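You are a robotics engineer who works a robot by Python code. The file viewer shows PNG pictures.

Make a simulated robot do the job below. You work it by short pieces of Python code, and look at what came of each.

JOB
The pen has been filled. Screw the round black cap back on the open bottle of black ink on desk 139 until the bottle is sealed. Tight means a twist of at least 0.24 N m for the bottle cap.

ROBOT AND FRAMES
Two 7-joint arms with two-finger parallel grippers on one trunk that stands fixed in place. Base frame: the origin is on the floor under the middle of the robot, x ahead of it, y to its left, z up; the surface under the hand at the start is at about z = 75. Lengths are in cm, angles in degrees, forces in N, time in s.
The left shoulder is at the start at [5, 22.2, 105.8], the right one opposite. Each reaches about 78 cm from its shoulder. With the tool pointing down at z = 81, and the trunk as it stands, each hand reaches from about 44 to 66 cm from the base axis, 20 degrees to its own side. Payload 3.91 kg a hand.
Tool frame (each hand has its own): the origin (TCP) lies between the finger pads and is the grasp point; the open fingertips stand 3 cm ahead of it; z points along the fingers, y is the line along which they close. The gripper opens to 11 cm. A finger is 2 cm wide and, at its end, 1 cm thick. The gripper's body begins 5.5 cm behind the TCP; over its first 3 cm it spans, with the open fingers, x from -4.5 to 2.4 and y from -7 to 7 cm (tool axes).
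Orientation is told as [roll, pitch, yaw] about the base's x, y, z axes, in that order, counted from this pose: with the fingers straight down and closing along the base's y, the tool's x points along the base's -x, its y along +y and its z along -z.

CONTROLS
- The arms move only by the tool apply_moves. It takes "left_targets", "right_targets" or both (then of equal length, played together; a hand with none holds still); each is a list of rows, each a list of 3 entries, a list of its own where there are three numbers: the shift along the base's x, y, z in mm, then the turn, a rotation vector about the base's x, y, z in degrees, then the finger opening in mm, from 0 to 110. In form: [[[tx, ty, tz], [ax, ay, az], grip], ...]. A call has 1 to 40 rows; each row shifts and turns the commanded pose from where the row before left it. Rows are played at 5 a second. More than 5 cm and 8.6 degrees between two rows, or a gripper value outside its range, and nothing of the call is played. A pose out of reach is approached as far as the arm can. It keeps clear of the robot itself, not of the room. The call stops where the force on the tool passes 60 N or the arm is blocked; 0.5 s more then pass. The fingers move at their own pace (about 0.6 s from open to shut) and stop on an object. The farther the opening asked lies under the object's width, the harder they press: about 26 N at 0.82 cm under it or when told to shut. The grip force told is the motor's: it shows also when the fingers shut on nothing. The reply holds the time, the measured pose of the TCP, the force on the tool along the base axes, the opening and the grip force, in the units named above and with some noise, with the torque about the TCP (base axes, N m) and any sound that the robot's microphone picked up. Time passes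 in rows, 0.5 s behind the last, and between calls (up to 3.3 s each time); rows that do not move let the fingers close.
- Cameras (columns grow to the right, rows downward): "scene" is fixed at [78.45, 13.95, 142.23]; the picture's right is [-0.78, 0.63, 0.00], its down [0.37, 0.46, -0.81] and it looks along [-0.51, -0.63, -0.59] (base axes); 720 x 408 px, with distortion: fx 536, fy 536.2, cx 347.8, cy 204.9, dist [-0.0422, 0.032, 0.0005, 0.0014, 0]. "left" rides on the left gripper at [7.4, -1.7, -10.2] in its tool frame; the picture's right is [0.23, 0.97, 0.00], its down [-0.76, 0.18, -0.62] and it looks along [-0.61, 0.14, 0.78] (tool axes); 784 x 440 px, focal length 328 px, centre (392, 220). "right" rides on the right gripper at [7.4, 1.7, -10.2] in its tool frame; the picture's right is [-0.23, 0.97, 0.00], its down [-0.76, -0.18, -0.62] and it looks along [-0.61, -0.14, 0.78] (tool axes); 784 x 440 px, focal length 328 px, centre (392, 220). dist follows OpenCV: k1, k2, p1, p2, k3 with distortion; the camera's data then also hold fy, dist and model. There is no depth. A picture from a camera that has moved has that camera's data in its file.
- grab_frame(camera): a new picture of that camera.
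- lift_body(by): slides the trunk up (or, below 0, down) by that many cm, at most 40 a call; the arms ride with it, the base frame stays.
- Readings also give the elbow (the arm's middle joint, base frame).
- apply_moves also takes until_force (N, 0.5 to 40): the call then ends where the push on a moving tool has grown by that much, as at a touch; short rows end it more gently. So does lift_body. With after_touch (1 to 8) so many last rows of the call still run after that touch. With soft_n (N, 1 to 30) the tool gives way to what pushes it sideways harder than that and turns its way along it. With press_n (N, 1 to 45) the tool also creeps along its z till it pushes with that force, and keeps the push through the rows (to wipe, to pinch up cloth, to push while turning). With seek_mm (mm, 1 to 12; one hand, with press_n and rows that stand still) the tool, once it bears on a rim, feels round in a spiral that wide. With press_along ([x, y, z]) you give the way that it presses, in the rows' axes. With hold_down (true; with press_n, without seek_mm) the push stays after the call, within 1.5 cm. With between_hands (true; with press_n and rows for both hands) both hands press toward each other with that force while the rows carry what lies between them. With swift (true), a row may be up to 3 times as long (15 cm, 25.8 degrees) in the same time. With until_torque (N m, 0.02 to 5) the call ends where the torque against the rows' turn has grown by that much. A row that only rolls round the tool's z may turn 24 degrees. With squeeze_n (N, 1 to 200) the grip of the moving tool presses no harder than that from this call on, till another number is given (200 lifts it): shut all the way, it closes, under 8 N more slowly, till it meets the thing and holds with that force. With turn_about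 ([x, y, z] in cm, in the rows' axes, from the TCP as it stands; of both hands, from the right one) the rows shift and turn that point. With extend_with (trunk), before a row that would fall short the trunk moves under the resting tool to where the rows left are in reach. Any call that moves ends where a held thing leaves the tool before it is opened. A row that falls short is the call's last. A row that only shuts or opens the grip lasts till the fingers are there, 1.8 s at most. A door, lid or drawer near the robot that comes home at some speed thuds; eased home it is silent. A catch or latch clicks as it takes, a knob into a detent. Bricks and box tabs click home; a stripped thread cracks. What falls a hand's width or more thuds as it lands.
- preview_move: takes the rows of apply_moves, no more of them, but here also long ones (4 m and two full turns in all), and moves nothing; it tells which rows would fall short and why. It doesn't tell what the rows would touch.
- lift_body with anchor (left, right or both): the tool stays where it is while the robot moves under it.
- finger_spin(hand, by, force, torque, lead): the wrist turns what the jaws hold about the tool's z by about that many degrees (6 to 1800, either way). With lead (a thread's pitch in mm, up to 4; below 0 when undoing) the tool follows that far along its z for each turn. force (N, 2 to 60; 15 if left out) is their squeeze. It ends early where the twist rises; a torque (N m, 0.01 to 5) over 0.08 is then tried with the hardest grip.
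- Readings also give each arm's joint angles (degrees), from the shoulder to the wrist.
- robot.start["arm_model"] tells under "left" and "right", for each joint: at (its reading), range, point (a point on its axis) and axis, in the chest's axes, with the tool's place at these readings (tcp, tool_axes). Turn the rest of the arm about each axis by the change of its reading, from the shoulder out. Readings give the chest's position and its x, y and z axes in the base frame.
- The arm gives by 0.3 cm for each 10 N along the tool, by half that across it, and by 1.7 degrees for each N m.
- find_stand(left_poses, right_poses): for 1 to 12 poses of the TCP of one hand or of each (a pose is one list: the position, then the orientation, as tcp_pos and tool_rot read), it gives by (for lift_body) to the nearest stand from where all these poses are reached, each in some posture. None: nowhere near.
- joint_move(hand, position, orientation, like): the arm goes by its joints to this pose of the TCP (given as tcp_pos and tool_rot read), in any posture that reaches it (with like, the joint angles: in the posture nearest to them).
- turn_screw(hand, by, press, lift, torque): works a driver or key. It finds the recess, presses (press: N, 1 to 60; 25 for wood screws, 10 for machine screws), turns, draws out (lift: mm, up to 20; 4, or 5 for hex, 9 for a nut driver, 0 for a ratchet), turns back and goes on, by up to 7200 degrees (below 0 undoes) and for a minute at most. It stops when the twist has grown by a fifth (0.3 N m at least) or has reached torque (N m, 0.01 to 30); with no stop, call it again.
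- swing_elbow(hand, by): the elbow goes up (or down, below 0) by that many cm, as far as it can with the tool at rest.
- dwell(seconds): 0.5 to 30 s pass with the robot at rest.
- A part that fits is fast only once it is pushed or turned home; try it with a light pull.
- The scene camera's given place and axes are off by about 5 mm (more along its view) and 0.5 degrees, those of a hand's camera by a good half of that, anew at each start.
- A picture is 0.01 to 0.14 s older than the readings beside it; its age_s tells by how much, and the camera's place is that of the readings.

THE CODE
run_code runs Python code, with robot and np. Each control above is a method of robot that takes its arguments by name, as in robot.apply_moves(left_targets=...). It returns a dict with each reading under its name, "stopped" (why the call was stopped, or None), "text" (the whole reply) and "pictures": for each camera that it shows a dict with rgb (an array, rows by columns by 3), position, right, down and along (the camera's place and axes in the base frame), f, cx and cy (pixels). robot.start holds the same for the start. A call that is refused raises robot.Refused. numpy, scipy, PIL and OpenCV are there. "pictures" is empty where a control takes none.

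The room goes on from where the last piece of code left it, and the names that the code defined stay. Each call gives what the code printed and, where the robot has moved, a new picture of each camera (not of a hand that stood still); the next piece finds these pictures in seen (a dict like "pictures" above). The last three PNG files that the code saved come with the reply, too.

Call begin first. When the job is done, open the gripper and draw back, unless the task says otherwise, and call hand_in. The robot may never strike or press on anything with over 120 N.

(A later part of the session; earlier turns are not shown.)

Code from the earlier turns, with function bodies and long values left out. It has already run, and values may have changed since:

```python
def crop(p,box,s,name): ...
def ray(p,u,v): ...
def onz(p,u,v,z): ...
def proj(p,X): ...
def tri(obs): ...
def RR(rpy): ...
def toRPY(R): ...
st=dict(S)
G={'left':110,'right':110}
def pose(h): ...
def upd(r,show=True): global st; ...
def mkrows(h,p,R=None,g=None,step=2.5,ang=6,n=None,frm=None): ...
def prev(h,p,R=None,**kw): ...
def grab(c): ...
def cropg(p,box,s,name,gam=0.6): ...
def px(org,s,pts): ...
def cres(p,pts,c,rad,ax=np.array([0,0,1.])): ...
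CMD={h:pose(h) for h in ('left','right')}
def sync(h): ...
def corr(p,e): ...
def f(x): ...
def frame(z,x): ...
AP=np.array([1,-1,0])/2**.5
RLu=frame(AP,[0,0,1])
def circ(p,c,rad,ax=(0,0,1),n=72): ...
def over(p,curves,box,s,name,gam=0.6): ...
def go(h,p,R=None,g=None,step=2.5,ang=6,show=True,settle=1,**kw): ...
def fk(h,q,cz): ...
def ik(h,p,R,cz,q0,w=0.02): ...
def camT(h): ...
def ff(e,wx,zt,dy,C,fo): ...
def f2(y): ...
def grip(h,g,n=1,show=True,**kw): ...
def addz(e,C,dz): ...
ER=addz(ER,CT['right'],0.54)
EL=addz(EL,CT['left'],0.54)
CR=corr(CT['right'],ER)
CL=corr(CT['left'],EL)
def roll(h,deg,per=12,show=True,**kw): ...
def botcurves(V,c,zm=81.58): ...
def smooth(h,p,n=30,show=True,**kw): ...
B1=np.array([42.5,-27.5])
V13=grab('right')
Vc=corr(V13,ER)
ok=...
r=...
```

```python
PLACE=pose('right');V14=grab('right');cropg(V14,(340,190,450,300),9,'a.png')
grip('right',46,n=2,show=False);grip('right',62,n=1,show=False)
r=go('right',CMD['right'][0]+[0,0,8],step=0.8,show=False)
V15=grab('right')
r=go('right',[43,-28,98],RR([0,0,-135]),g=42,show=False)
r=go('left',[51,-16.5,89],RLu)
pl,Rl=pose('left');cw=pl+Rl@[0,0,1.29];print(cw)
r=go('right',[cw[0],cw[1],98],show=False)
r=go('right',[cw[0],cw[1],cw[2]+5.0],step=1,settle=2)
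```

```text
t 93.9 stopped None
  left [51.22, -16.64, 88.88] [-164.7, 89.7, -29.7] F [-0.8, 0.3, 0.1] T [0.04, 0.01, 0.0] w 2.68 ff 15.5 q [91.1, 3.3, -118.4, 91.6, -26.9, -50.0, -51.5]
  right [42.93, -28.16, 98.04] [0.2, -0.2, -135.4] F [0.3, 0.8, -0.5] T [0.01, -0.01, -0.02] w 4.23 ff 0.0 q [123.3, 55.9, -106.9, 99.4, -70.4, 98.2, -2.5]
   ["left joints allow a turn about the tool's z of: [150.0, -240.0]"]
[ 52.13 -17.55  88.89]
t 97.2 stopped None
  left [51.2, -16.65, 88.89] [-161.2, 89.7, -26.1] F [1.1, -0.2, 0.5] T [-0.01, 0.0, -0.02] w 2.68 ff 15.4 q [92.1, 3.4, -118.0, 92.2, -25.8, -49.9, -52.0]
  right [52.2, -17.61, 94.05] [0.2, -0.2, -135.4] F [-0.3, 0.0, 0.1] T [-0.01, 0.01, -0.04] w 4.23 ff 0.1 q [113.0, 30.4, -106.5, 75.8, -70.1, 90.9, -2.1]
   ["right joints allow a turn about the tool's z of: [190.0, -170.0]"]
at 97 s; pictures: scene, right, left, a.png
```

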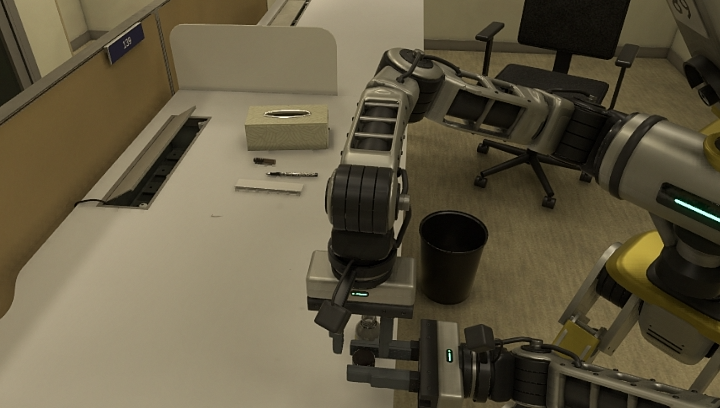

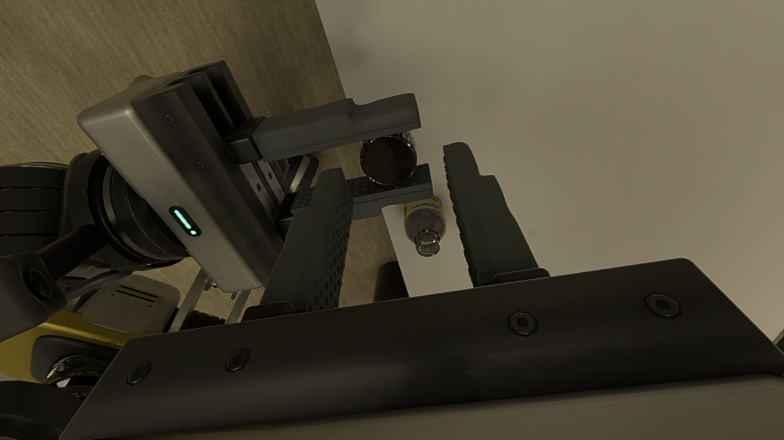

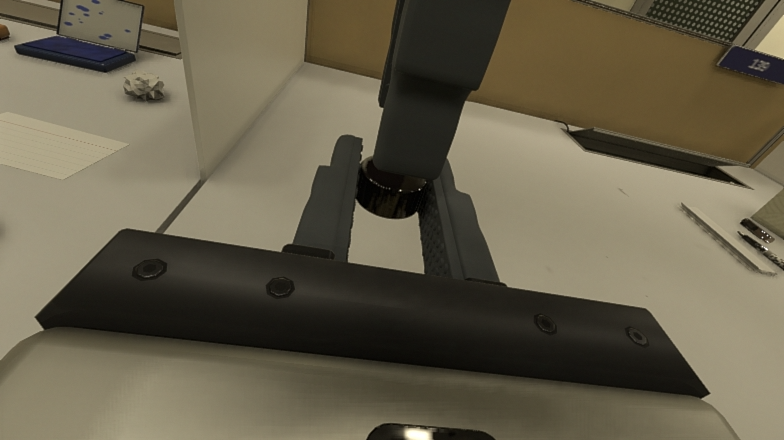

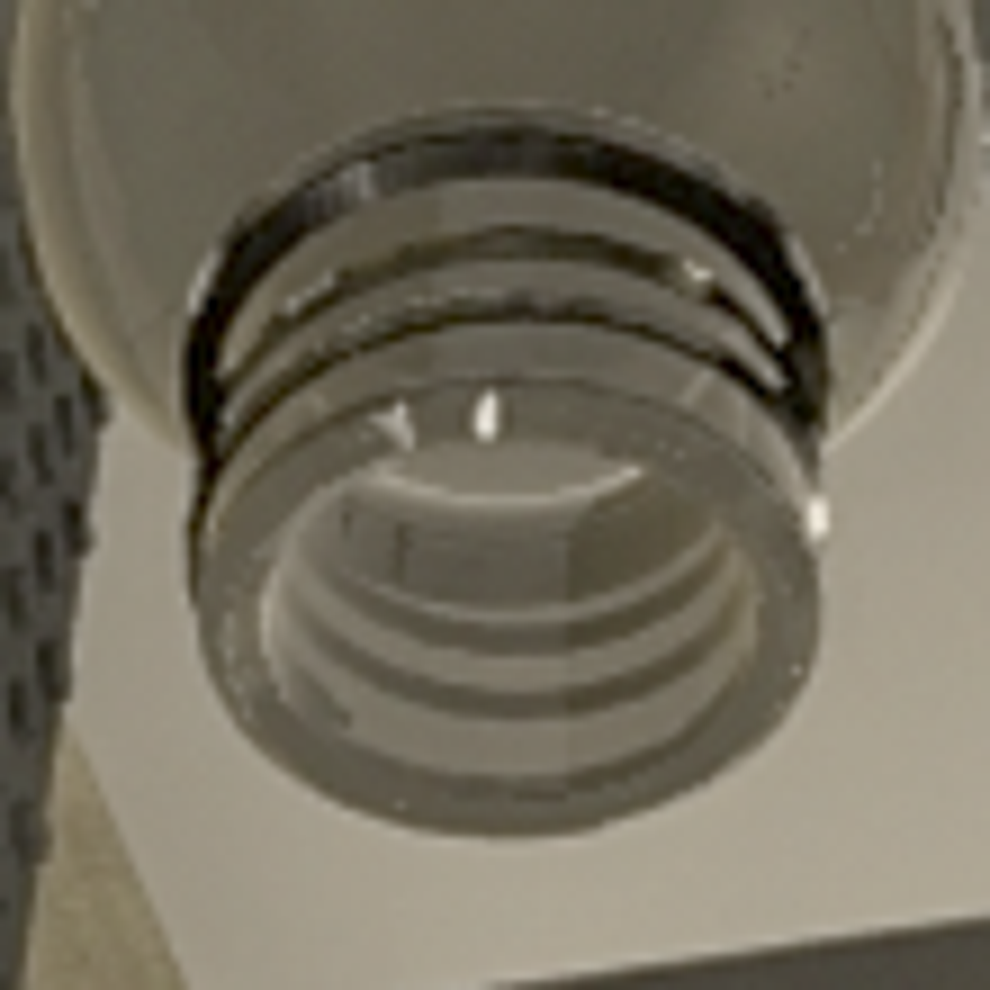

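```python
A1=grab('right');A2=grab('left')
pl,Rl=pose('left');pr,Rr=pose('right')
top=Rr.T@(pl+Rl@[0.68,0,1.29]-pr);print('cap top in right tool by readings',top)
def rect(C,pts): 
    o=[]
    for a,b in zip(pts,pts[1:]+pts[:1]):
        for t in np.linspace(0,1,8): o.append(proj(C,np.array(a)*(1-t)+np.array(b)*t))
    return o
padsL=[[Rr.T@(pl+Rl@q-pr) for q in ([.97,s*1.46,3],[-.97,s*1.46,3],[-.97,s*1.46,0],[.97,s*1.46,0])] for s in (1,-1)]
over(A1,[circ(CR,top,1.38)]+[rect(CR,q) for q in padsL],(320,80,480,230),6,'a.png')
padR=[Rl.T@(pr+Rr@q-pl) for q in ([.97,-2.24,3],[-.97,-2.24,3],[-.97,-3.1,3],[.97,-3.1,3])]
over(A2,[circ(CL,[0.68,0,1.29],1.38,(1,0,0)),circ(CL,[-0.65,0,1.29],1.38,(1,0,0)),rect(CL,padR)],(320,90,480,240),6,'b.png')
```

```text
cap top in right tool by readings [-0.01 -0.11  4.47]
at 97 s; pictures: a.png, b.png
```

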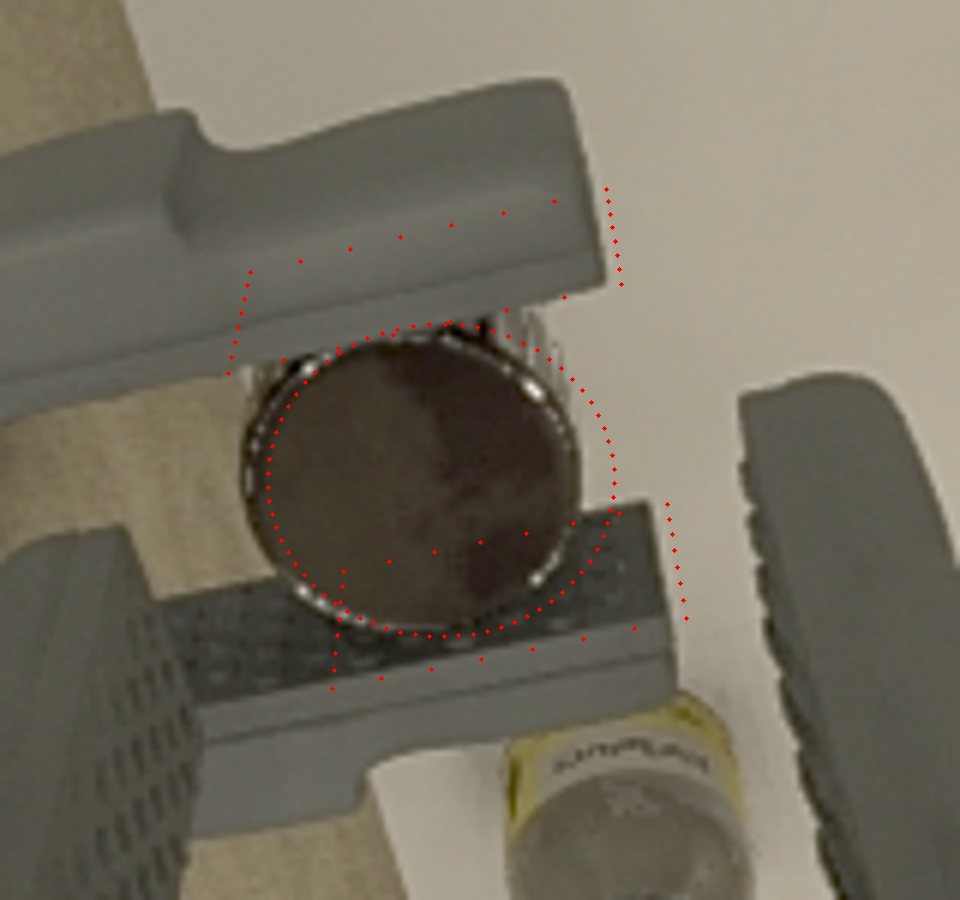

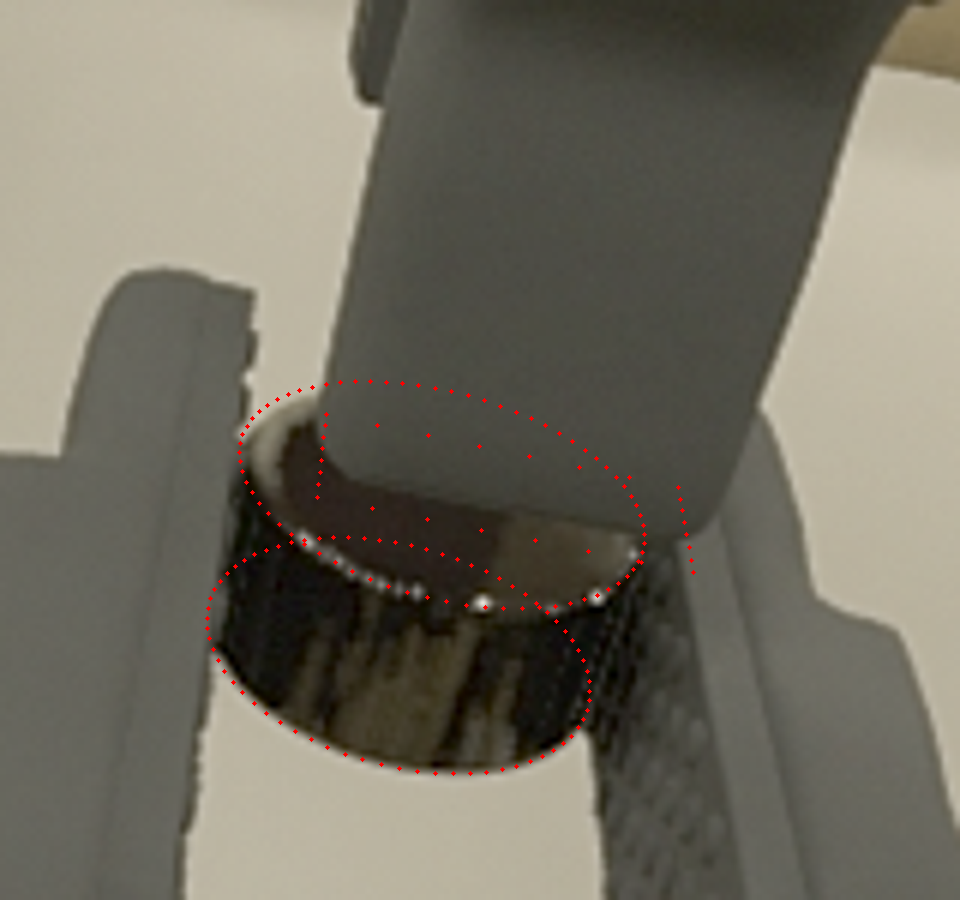

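```python
sync('right');pr,Rr=pose('right')
r=go('right',pr+Rr@[0,-0.33,0.3],RR([0,0,-135]),show=False)
pr,Rr=CMD['right']
r=go('right',pr+[0,0,-2.4],step=0.25,until_force=3,settle=0)
upd(robot.dwell(seconds=0.5),False)
A1=grab('right');A2=grab('left')
pl,Rl=pose('left');pr,Rr=pose('right')
top=Rr.T@(pl+Rl@[0.68,0,1.15]-pr);print('cap top in right tool by readings',top)
over(A1,[circ(CR,[0,0,1.72],1.38)],(320,100,480,250),6,'a.png')
cropg(A2,(320,110,480,260),6,'b.png')
```

```text
t 100.4 stopped None
  left [51.21, -16.64, 88.88] [-161.8, 89.7, -26.8] F [1.0, -0.4, -0.7] T [-0.03, -0.01, -0.01] w 2.68 ff 15.4 q [92.1, 3.4, -118.0, 92.2, -25.8, -49.9, -52.0]
  right [52.02, -17.35, 91.12] [-0.2, -0.2, -134.7] F [0.2, -0.4, 0.0] T [0.0, 0.04, 0.01] w 4.23 ff 0.0 q [110.3, 31.1, -107.1, 78.0, -71.5, 87.9, -1.4]
   ["right joints allow a turn about the tool's z of: [180.0, -170.0]"]
cap top in right tool by readings [-0.06  0.08  1.56]
at 101 s; pictures: scene, right, a.png, b.png
```

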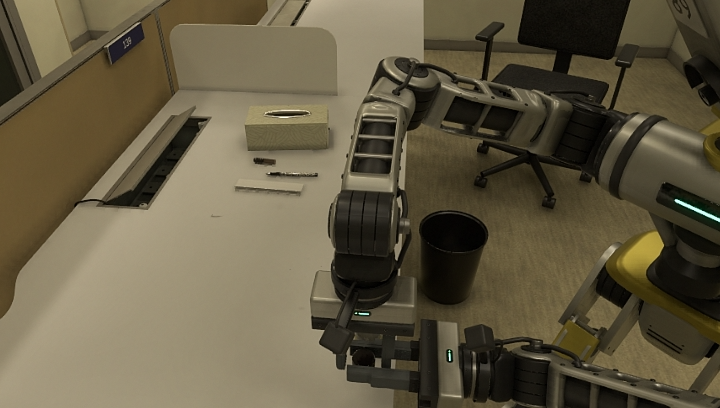

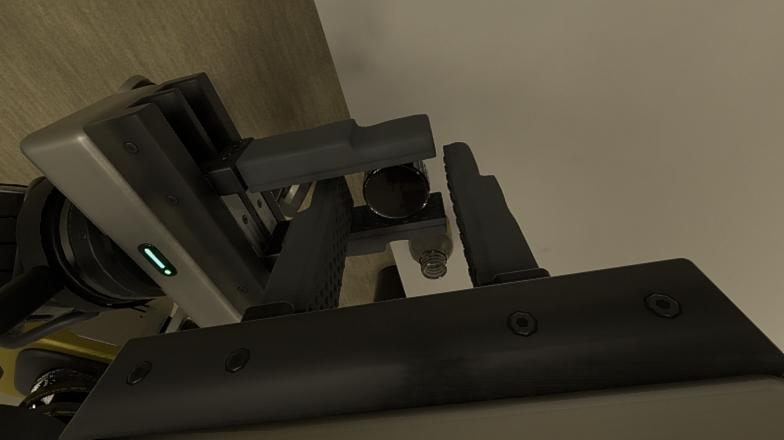

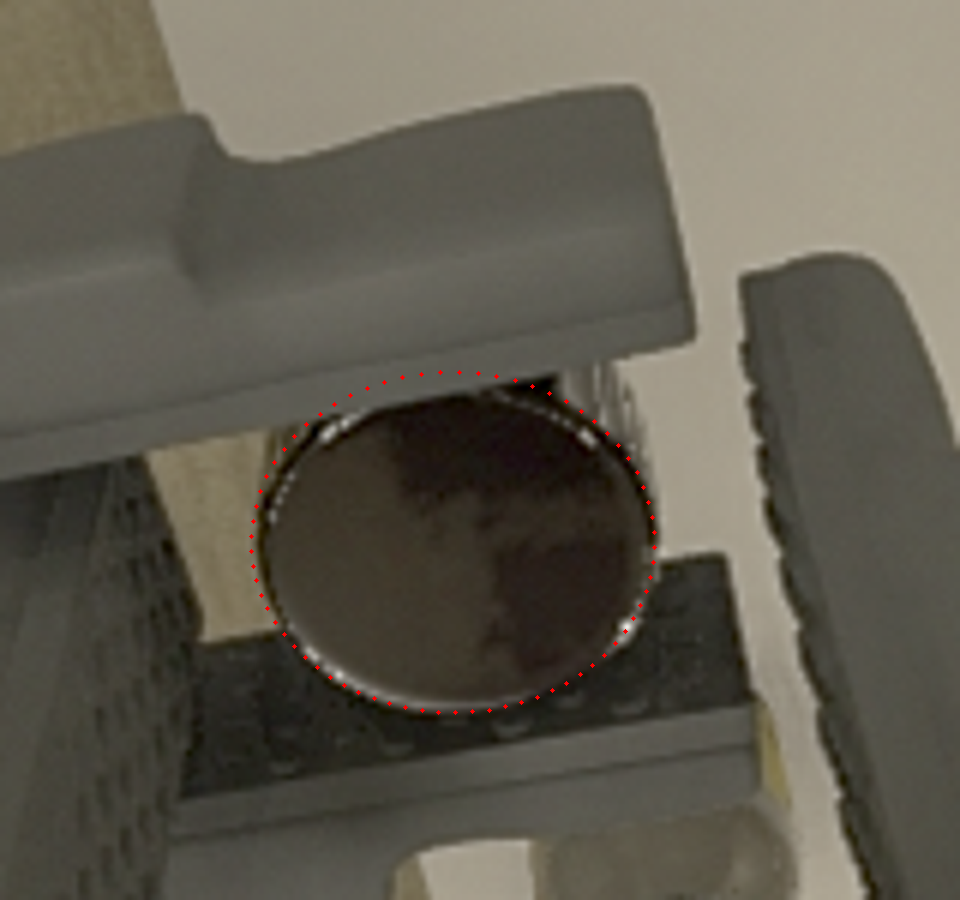

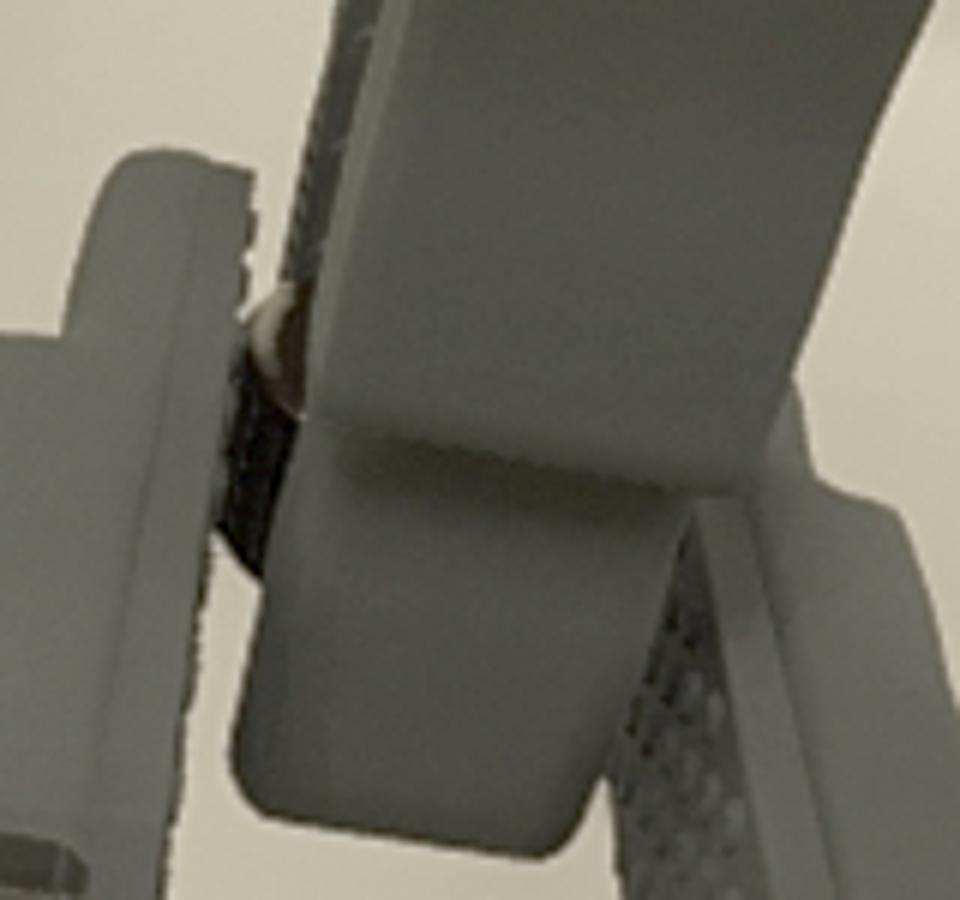

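```python
grip('right',34,show=False)
r=grip('right',0,n=5,squeeze_n=15)
if 2.5<st['right_grip_width']<2.85 and st['right_finger_force']>10:
    grip('left',45,n=2,show=False)
    r=go('left',CMD['left'][0]-AP*9,step=1.2)
    A1=grab('right');A2=grab('left')
    over(A1,[circ(CR,[0,0,1.65],1.38),circ(CR,[0,0,2.98],1.38)],(320,100,480,250),6,'a.png')
    cropg(A2,(340,60,480,180),7,'b.png')
```

```text
t 103.1 stopped None
  left [51.21, -16.64, 88.88] [-161.7, 89.6, -26.7] F [-0.1, -0.4, 0.0] T [-0.01, -0.01, 0.03] w 2.68 ff 15.5 q [92.0, 3.4, -118.0, 92.2, -25.9, -49.9, -52.0]
  right [52.02, -17.37, 91.14] [-0.3, -0.2, -134.8] F [0.9, 0.7, -0.4] T [-0.03, -0.03, -0.02] w 2.66 ff 15.3 q [110.3, 31.2, -107.1, 78.0, -71.5, 87.9, -1.4]
   ["right joints allow a turn about the tool's z of: [180.0, -170.0]"]
t 106.0 stopped None
  left [44.73, -10.16, 88.88] [-158.9, 89.7, -23.9] F [-0.9, -0.4, -1.1] T [0.0, -0.04, -0.03] w 4.51 ff 0.1 q [94.6, 14.8, -121.4, 114.8, -27.6, -61.1, -56.1]
  right [52.01, -17.36, 91.16] [-0.3, -0.2, -134.8] F [0.2, -0.7, -0.5] T [0.02, -0.01, -0.02] w 2.66 ff 14.9 q [110.6, 31.1, -107.0, 77.8, -71.3, 88.2, -1.5]
   ["left joints allow a turn about the tool's z of: [150.0, -280.0]"]
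at 106 s; pictures: scene, right, left, a.png, b.png
```

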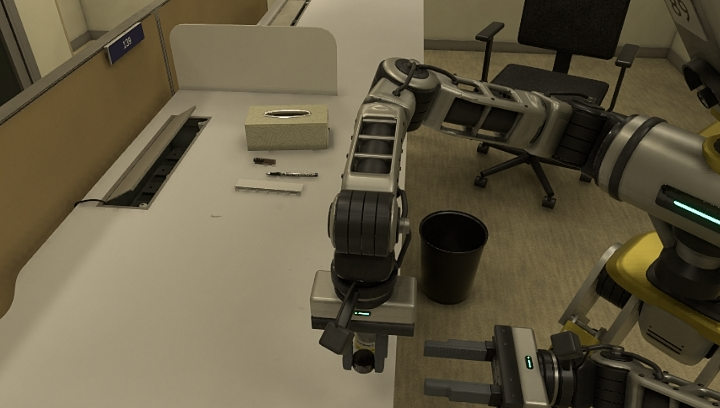

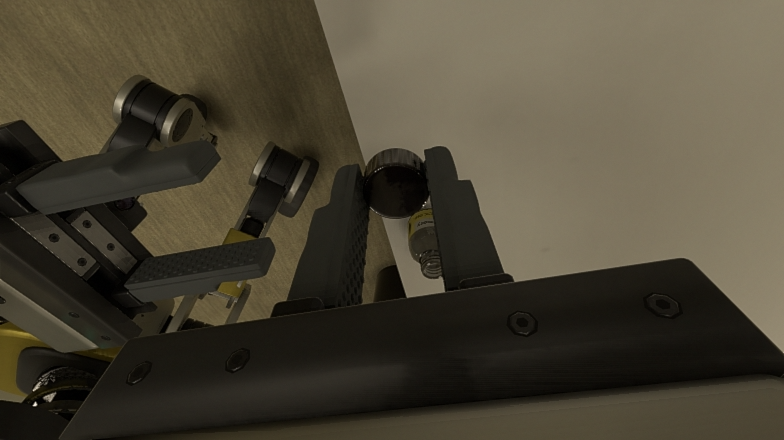

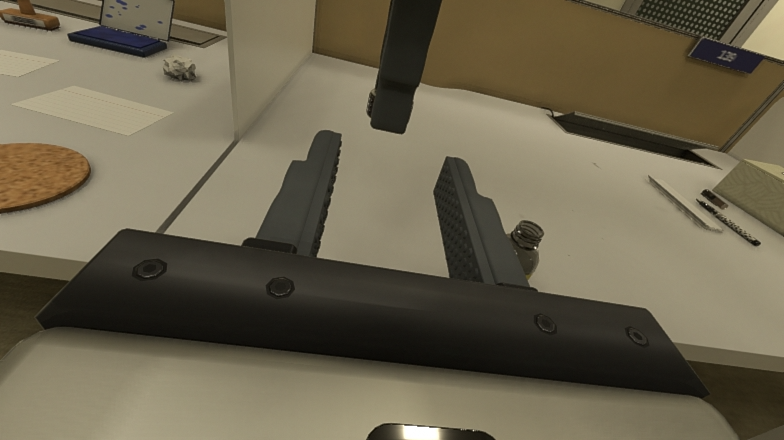

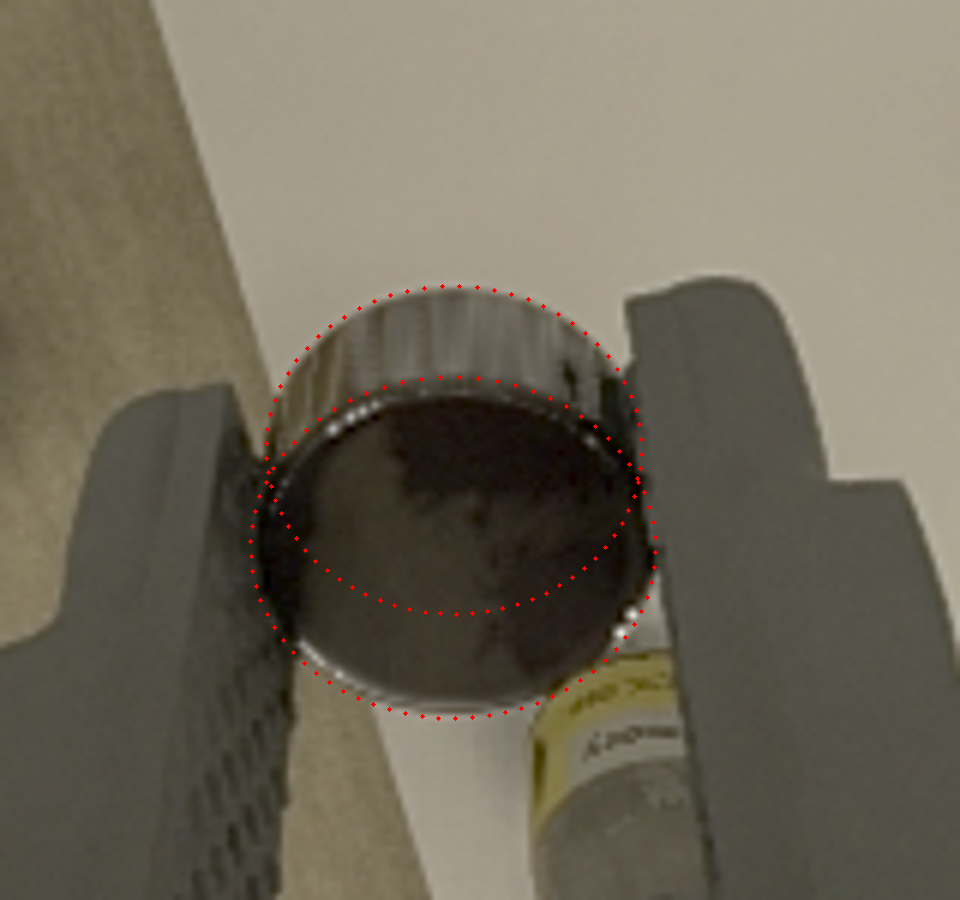

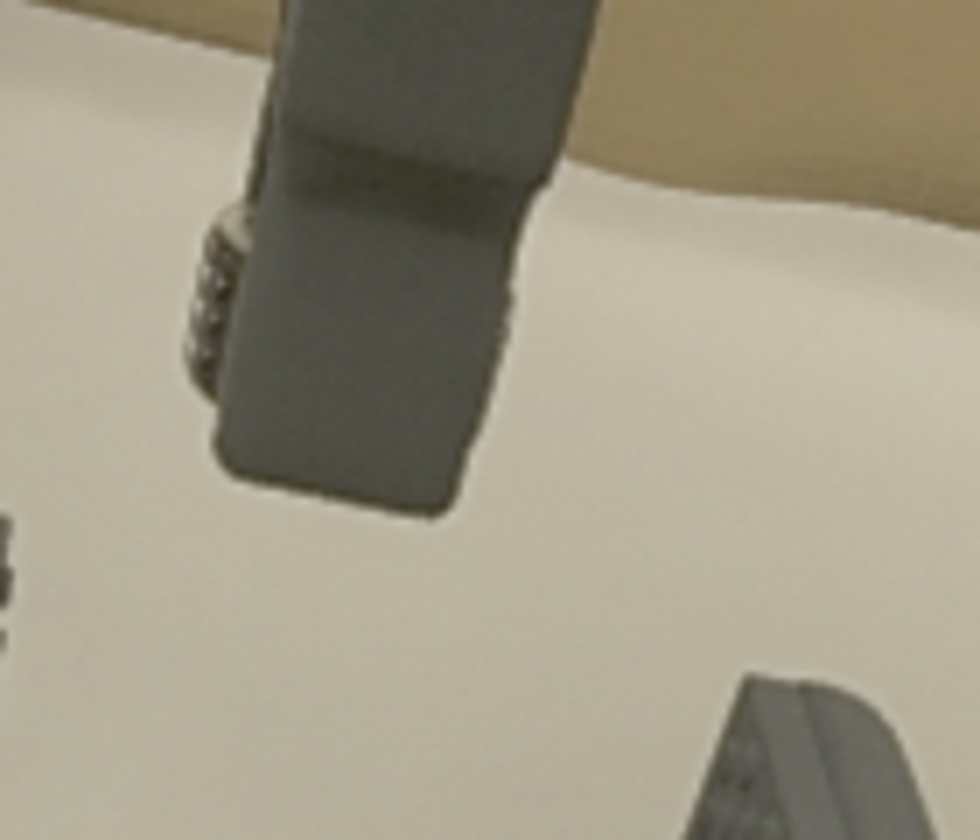

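```python
Bw=np.array([42.42,-27.44,77.15])
pre=Bw-AP*11
rr=mkrows('left',[pre[0],pre[1],88],frm=CMD['left'])+[[[0,0,-108],[0,0,0],70],[list(AP*97),[0,0,0],70]]
t=robot.preview_move(left_targets=rr)['text'];print(t)
if 'every' in t:
    r=go('left',[pre[0],pre[1],88],g=70,show=False)
    r=go('left',pre,step=1.5,settle=2)
    A2=grab('left');Vc=corr(A2,EL)
    over(A2,botcurves(Vc,Bw[:2]),(320,30,480,200),6,'a.png')
    print(st['left_elbow'])
```

```text
every row is in reach
t 109.9 stopped None
  left [34.7, -19.63, 76.83] [-159.7, 89.6, -24.6] F [0.4, 0.7, 0.6] T [0.01, 0.02, -0.01] w 6.98 ff 0.1 q [68.3, -7.1, -124.9, 97.8, -36.4, -75.3, -63.0]
  right [52.01, -17.36, 91.13] [-0.3, -0.2, -134.8] F [-0.4, -0.7, 0.2] T [-0.02, -0.02, 0.01] w 2.66 ff 15.6 q [110.2, 31.2, -107.1, 78.0, -71.6, 87.8, -1.4]
   ["left joints allow a turn about the tool's z of: [130.0, -230.0]"]
[31.7, 17.1, 89.98]
at 110 s; pictures: scene, left, a.png
```

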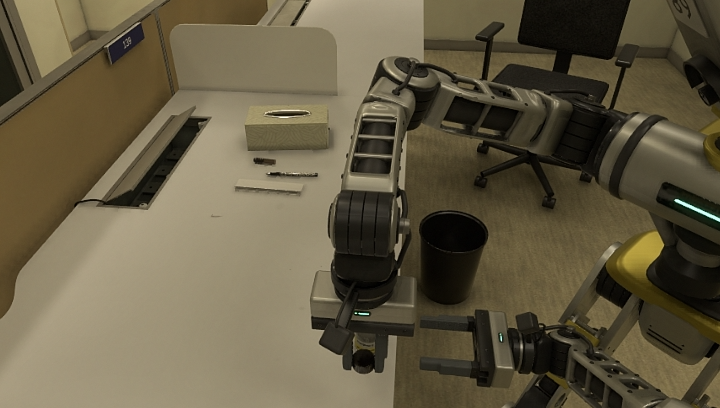

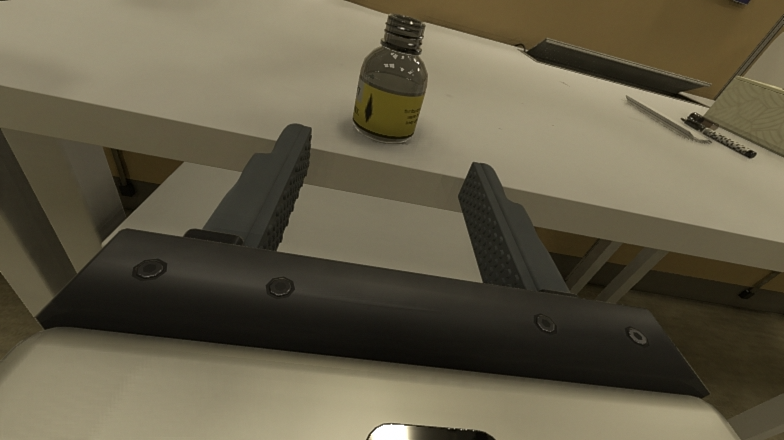

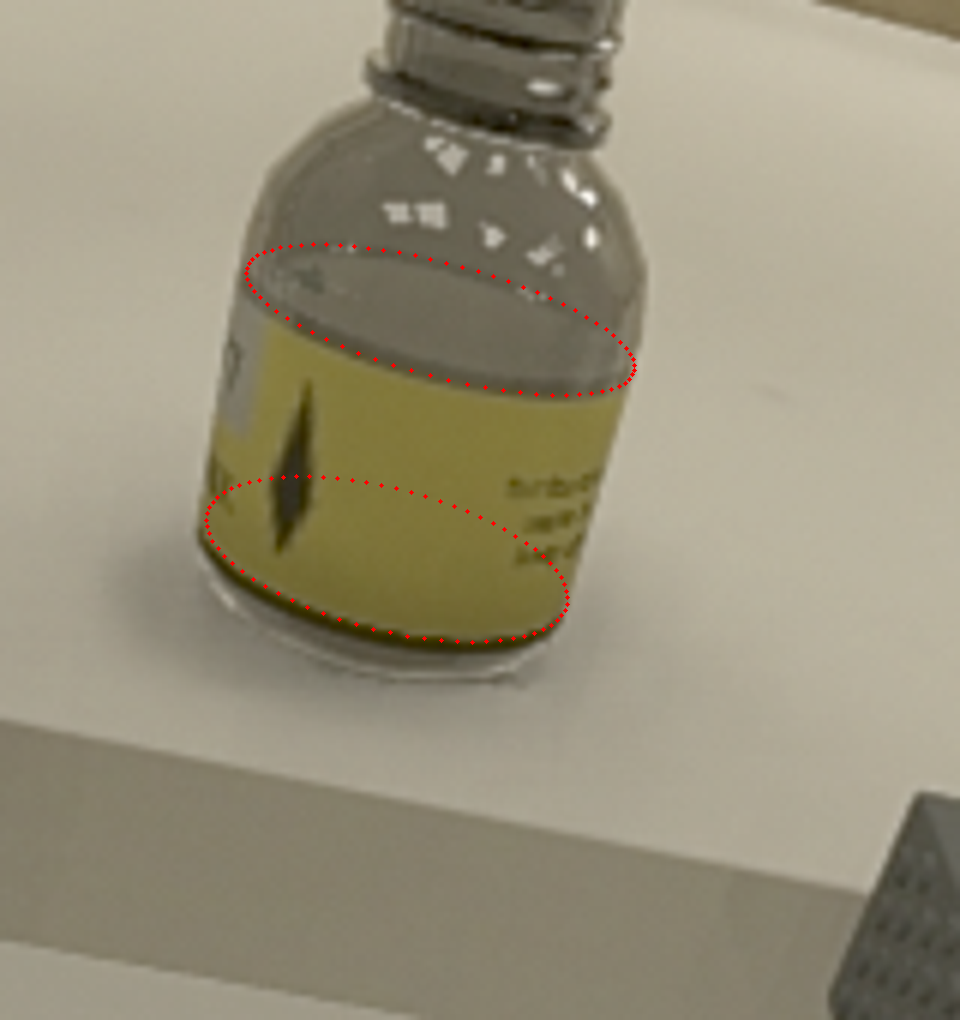

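```python
sync('left')
tg=np.r_[Bw[:2],77.3]-AP*1.2
r=go('left',tg-AP*7,RLu,step=1,show=False)
r=go('left',tg,step=0.5,until_force=3,settle=0)
upd(robot.dwell(seconds=0.5),False)
A2=grab('left');Vc=corr(A2,EL)
over(A2,botcurves(Vc,Bw[:2]),(300,40,500,270),4,'a.png')
pl,Rl=pose('left');print(Rl.T@(Bw-pl))
```

```text
t 114.0 stopped None
  left [41.51, -26.81, 77.44] [-25.6, 89.8, 109.4] F [0.3, 0.1, -0.1] T [0.01, 0.02, 0.02] w 6.98 ff 0.1 q [64.1, -14.2, -114.2, 74.7, -36.5, -56.5, -63.6]
  right [52.02, -17.37, 91.13] [-0.3, -0.2, -134.8] F [-0.3, 0.5, 0.3] T [0.0, -0.03, -0.02] w 2.66 ff 15.9 q [110.3, 31.1, -107.1, 78.0, -71.5, 88.0, -1.4]
   ["left joints allow a turn about the tool's z of: [120.0, -150.0]"]
[-0.32 -0.23  1.13]
at 115 s; pictures: scene, left, a.png
```

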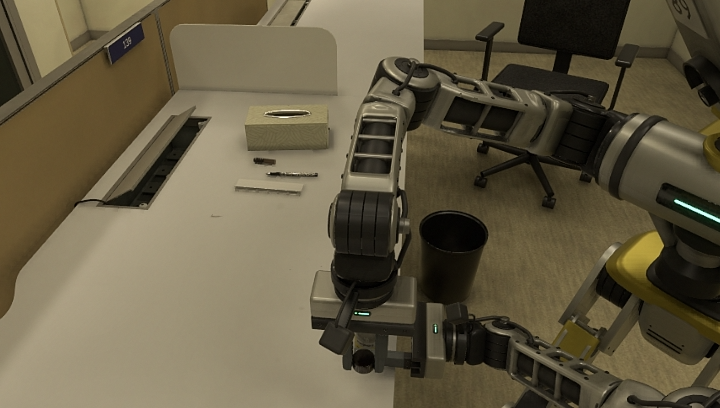

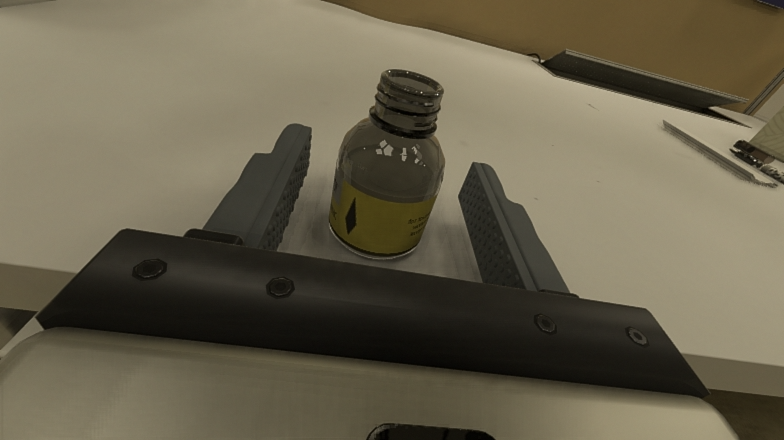

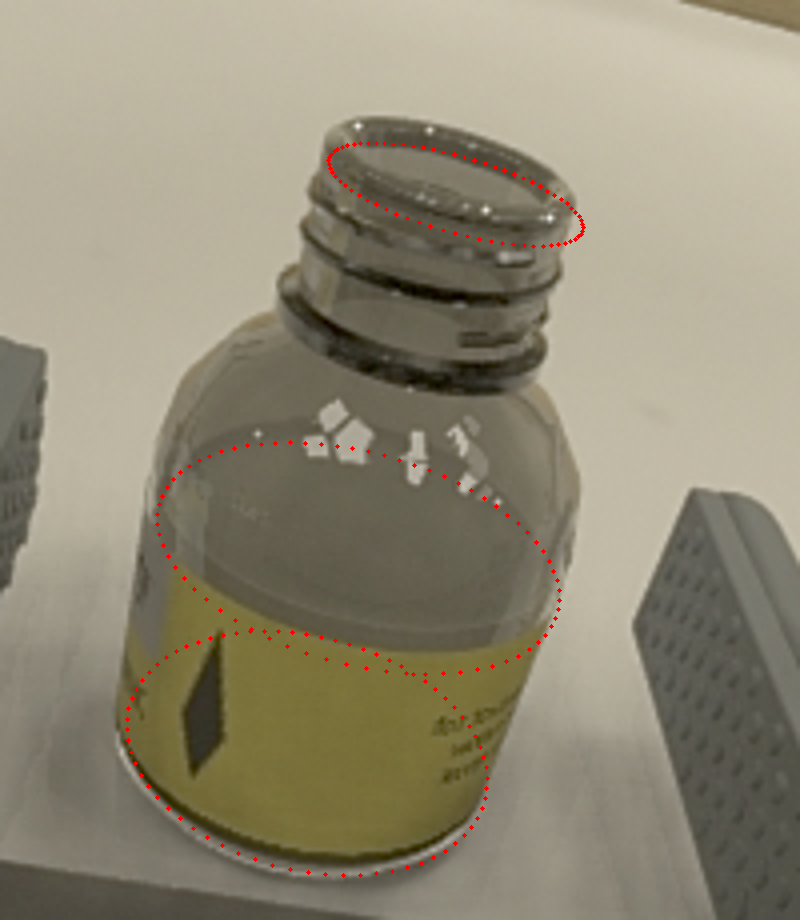

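```python
r=go('left',CMD['left'][0]+Rl@[0,-0.25,0],show=False)
grip('left',48,n=2,show=False)
grip('left',0,n=7,squeeze_n=6)
grip('left',0,n=4,squeeze_n=40)
A2=grab('left');cropg(A2,(300,40,500,270),4,'a.png')
```

```text
t 119.1 stopped None
  left [41.76, -26.61, 77.46] [-34.9, 89.7, 100.1] F [1.1, -0.1, -0.4] T [0.05, 0.0, 0.0] w 3.99 ff 7.7 q [64.3, -14.0, -114.2, 74.7, -36.6, -56.3, -63.4]
  right [52.02, -17.36, 91.14] [-0.3, -0.2, -134.8] F [-1.0, 1.1, -0.3] T [0.01, -0.02, 0.02] w 2.66 ff 15.4 q [110.3, 31.1, -107.1, 78.0, -71.5, 88.0, -1.4]
   ["left joints allow a turn about the tool's z of: [120.0, -150.0]"]
t 120.0 stopped None
  left [41.76, -26.61, 77.46] [-38.9, 89.7, 95.9] F [0.3, 0.0, 0.2] T [0.01, -0.01, 0.02] w 3.97 ff 25.6 q [64.3, -14.0, -114.2, 74.7, -36.6, -56.3, -63.4]
  right [52.02, -17.37, 91.14] [-0.3, -0.2, -134.8] F [0.0, 0.7, 0.5] T [-0.02, -0.01, -0.02] w 2.66 ff 15.3 q [110.3, 31.1, -107.1, 78.0, -71.5, 88.0, -1.4]
   ["left joints allow a turn about the tool's z of: [120.0, -150.0]"]
at 120 s; pictures: scene, left, a.png
```

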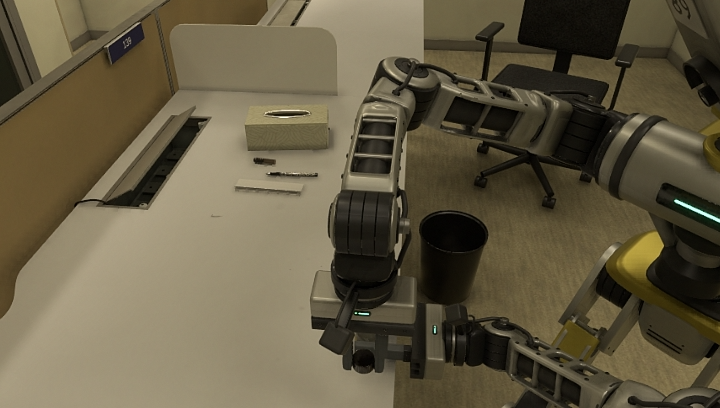

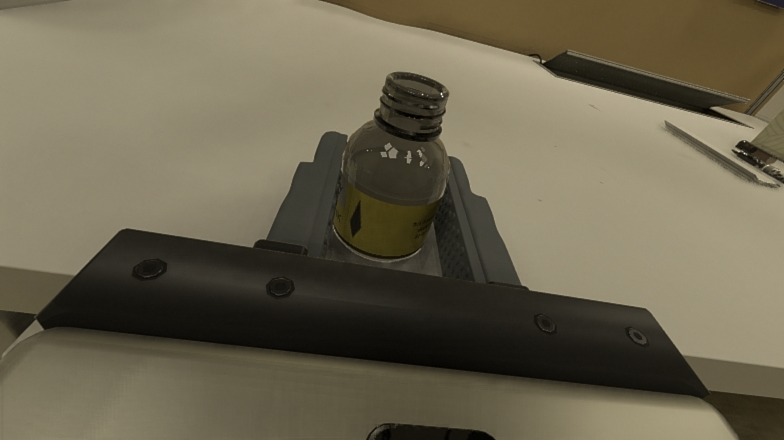

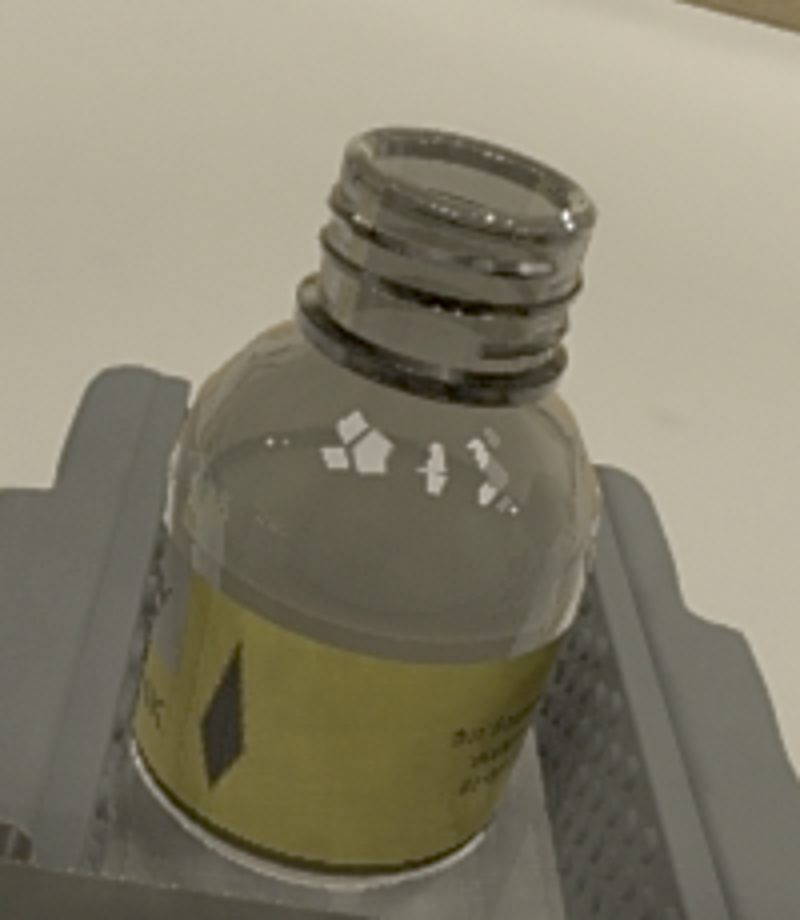

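```python
LH=A2
sync('right')
r=go('right',[42.42,-27.44,91],RR([0,0,-135]),show=False)
r=go('right',[42.42,-27.44,86.2],step=1,settle=2)
A1=grab('right');A2=grab('left')
Vc=corr(A1,ER)
over(A1,botcurves(Vc,Bw[:2]),(320,60,480,240),5,'a.png')
cropg(A2,(340,0,500,160),6,'b.png')
```

```text
t 123.4 stopped None
  left [41.75, -26.61, 77.46] [-38.0, 89.8, 97.1] F [-1.1, 1.1, 0.8] T [0.05, -0.02, 0.0] w 3.97 ff 24.9 q [64.3, -14.0, -114.2, 74.8, -36.6, -56.3, -63.5]
  right [42.23, -27.33, 86.16] [0.2, 0.3, -134.7] F [-0.8, -0.3, -0.4] T [0.02, -0.01, 0.0] w 2.66 ff 15.9 q [112.5, 59.1, -112.0, 108.1, -80.2, 84.0, 1.0]
   ["right joints allow a turn about the tool's z of: [170.0, -170.0]"]
at 123 s; pictures: scene, right, a.png, b.png
```

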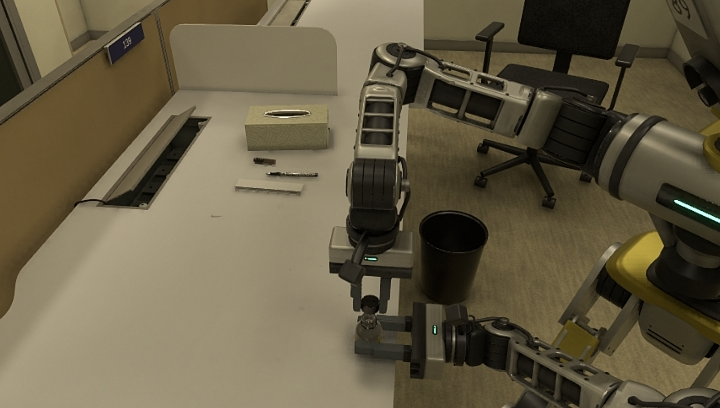

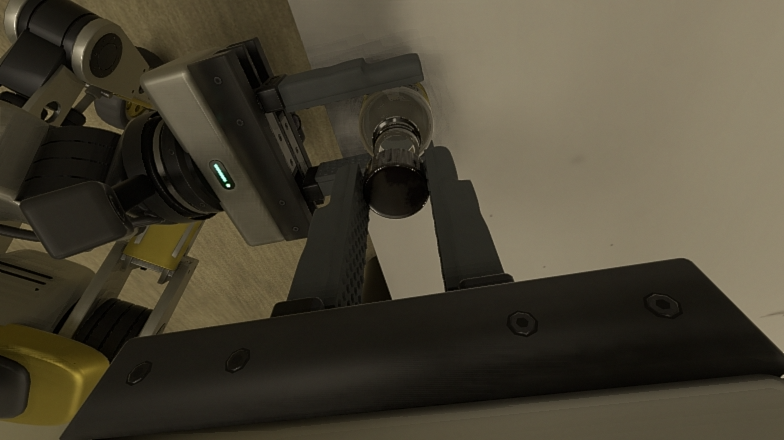

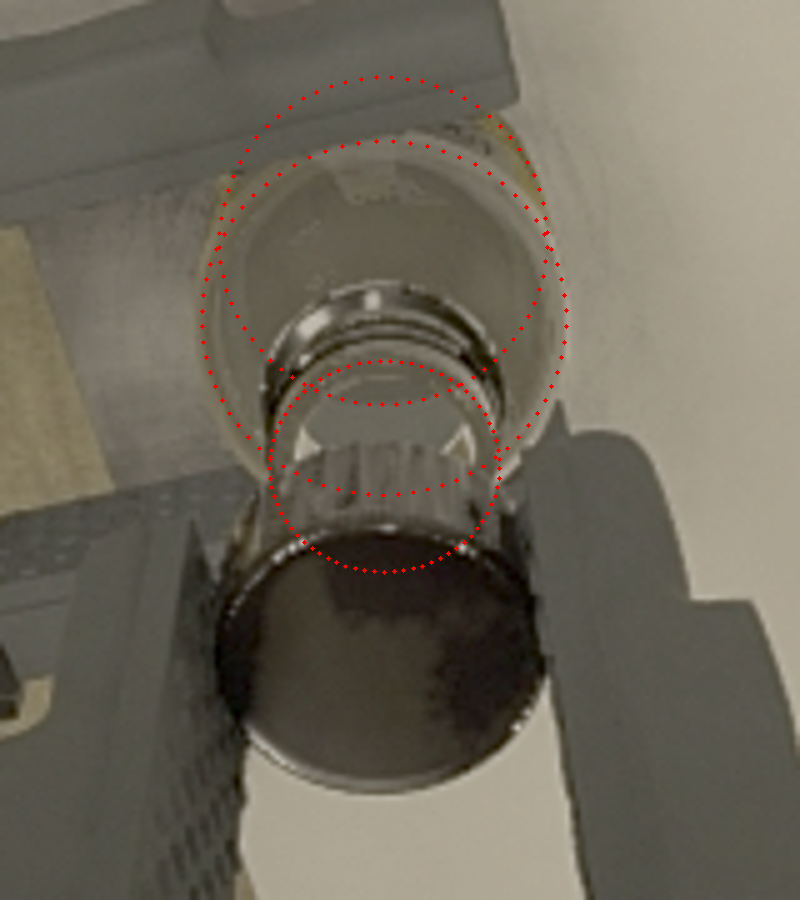

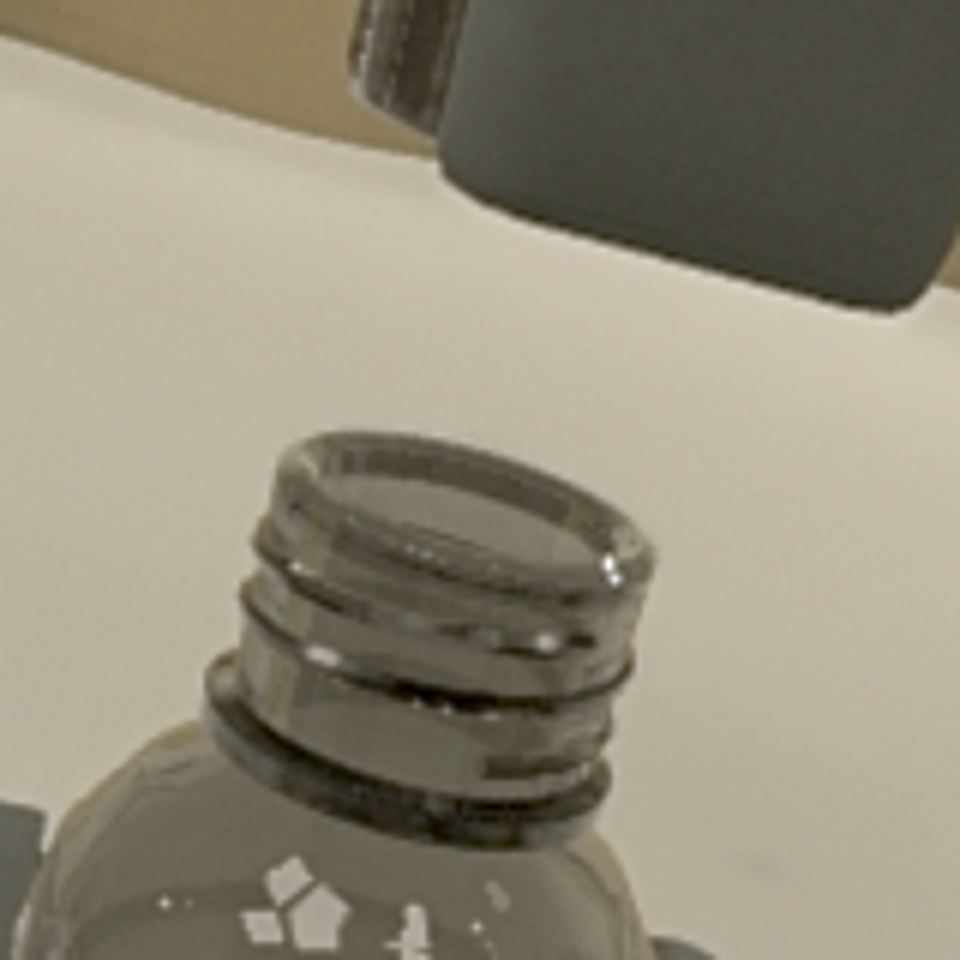

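```python
Q1=(A1,A2,pose('right'))
r=roll('right',-90,per=10,show=False)
upd(robot.dwell(seconds=0.6))
A1=grab('right');A2=grab('left')
Vc=corr(A1,ER)
over(A1,botcurves(Vc,Bw[:2]),(320,60,480,240),5,'a.png')
cropg(A2,(340,0,500,160),6,'b.png')
```

```text
t 126.2 stopped None
  left [41.75, -26.62, 77.46] [-35.7, 89.8, 99.2] F [0.1, -0.2, -0.4] T [-0.01, -0.01, 0.02] w 3.97 ff 25.8 q [64.3, -14.0, -114.2, 74.8, -36.6, -56.3, -63.5]
  right [42.4, -27.55, 86.49] [0.3, 0.3, -45.0] F [-0.2, -0.1, 0.2] T [-0.02, -0.01, 0.0] w 2.66 ff 15.2 q [109.4, 59.6, -108.0, 107.5, -80.8, 85.7, -89.1]
at 126 s; pictures: scene, right, a.png, b.png
```

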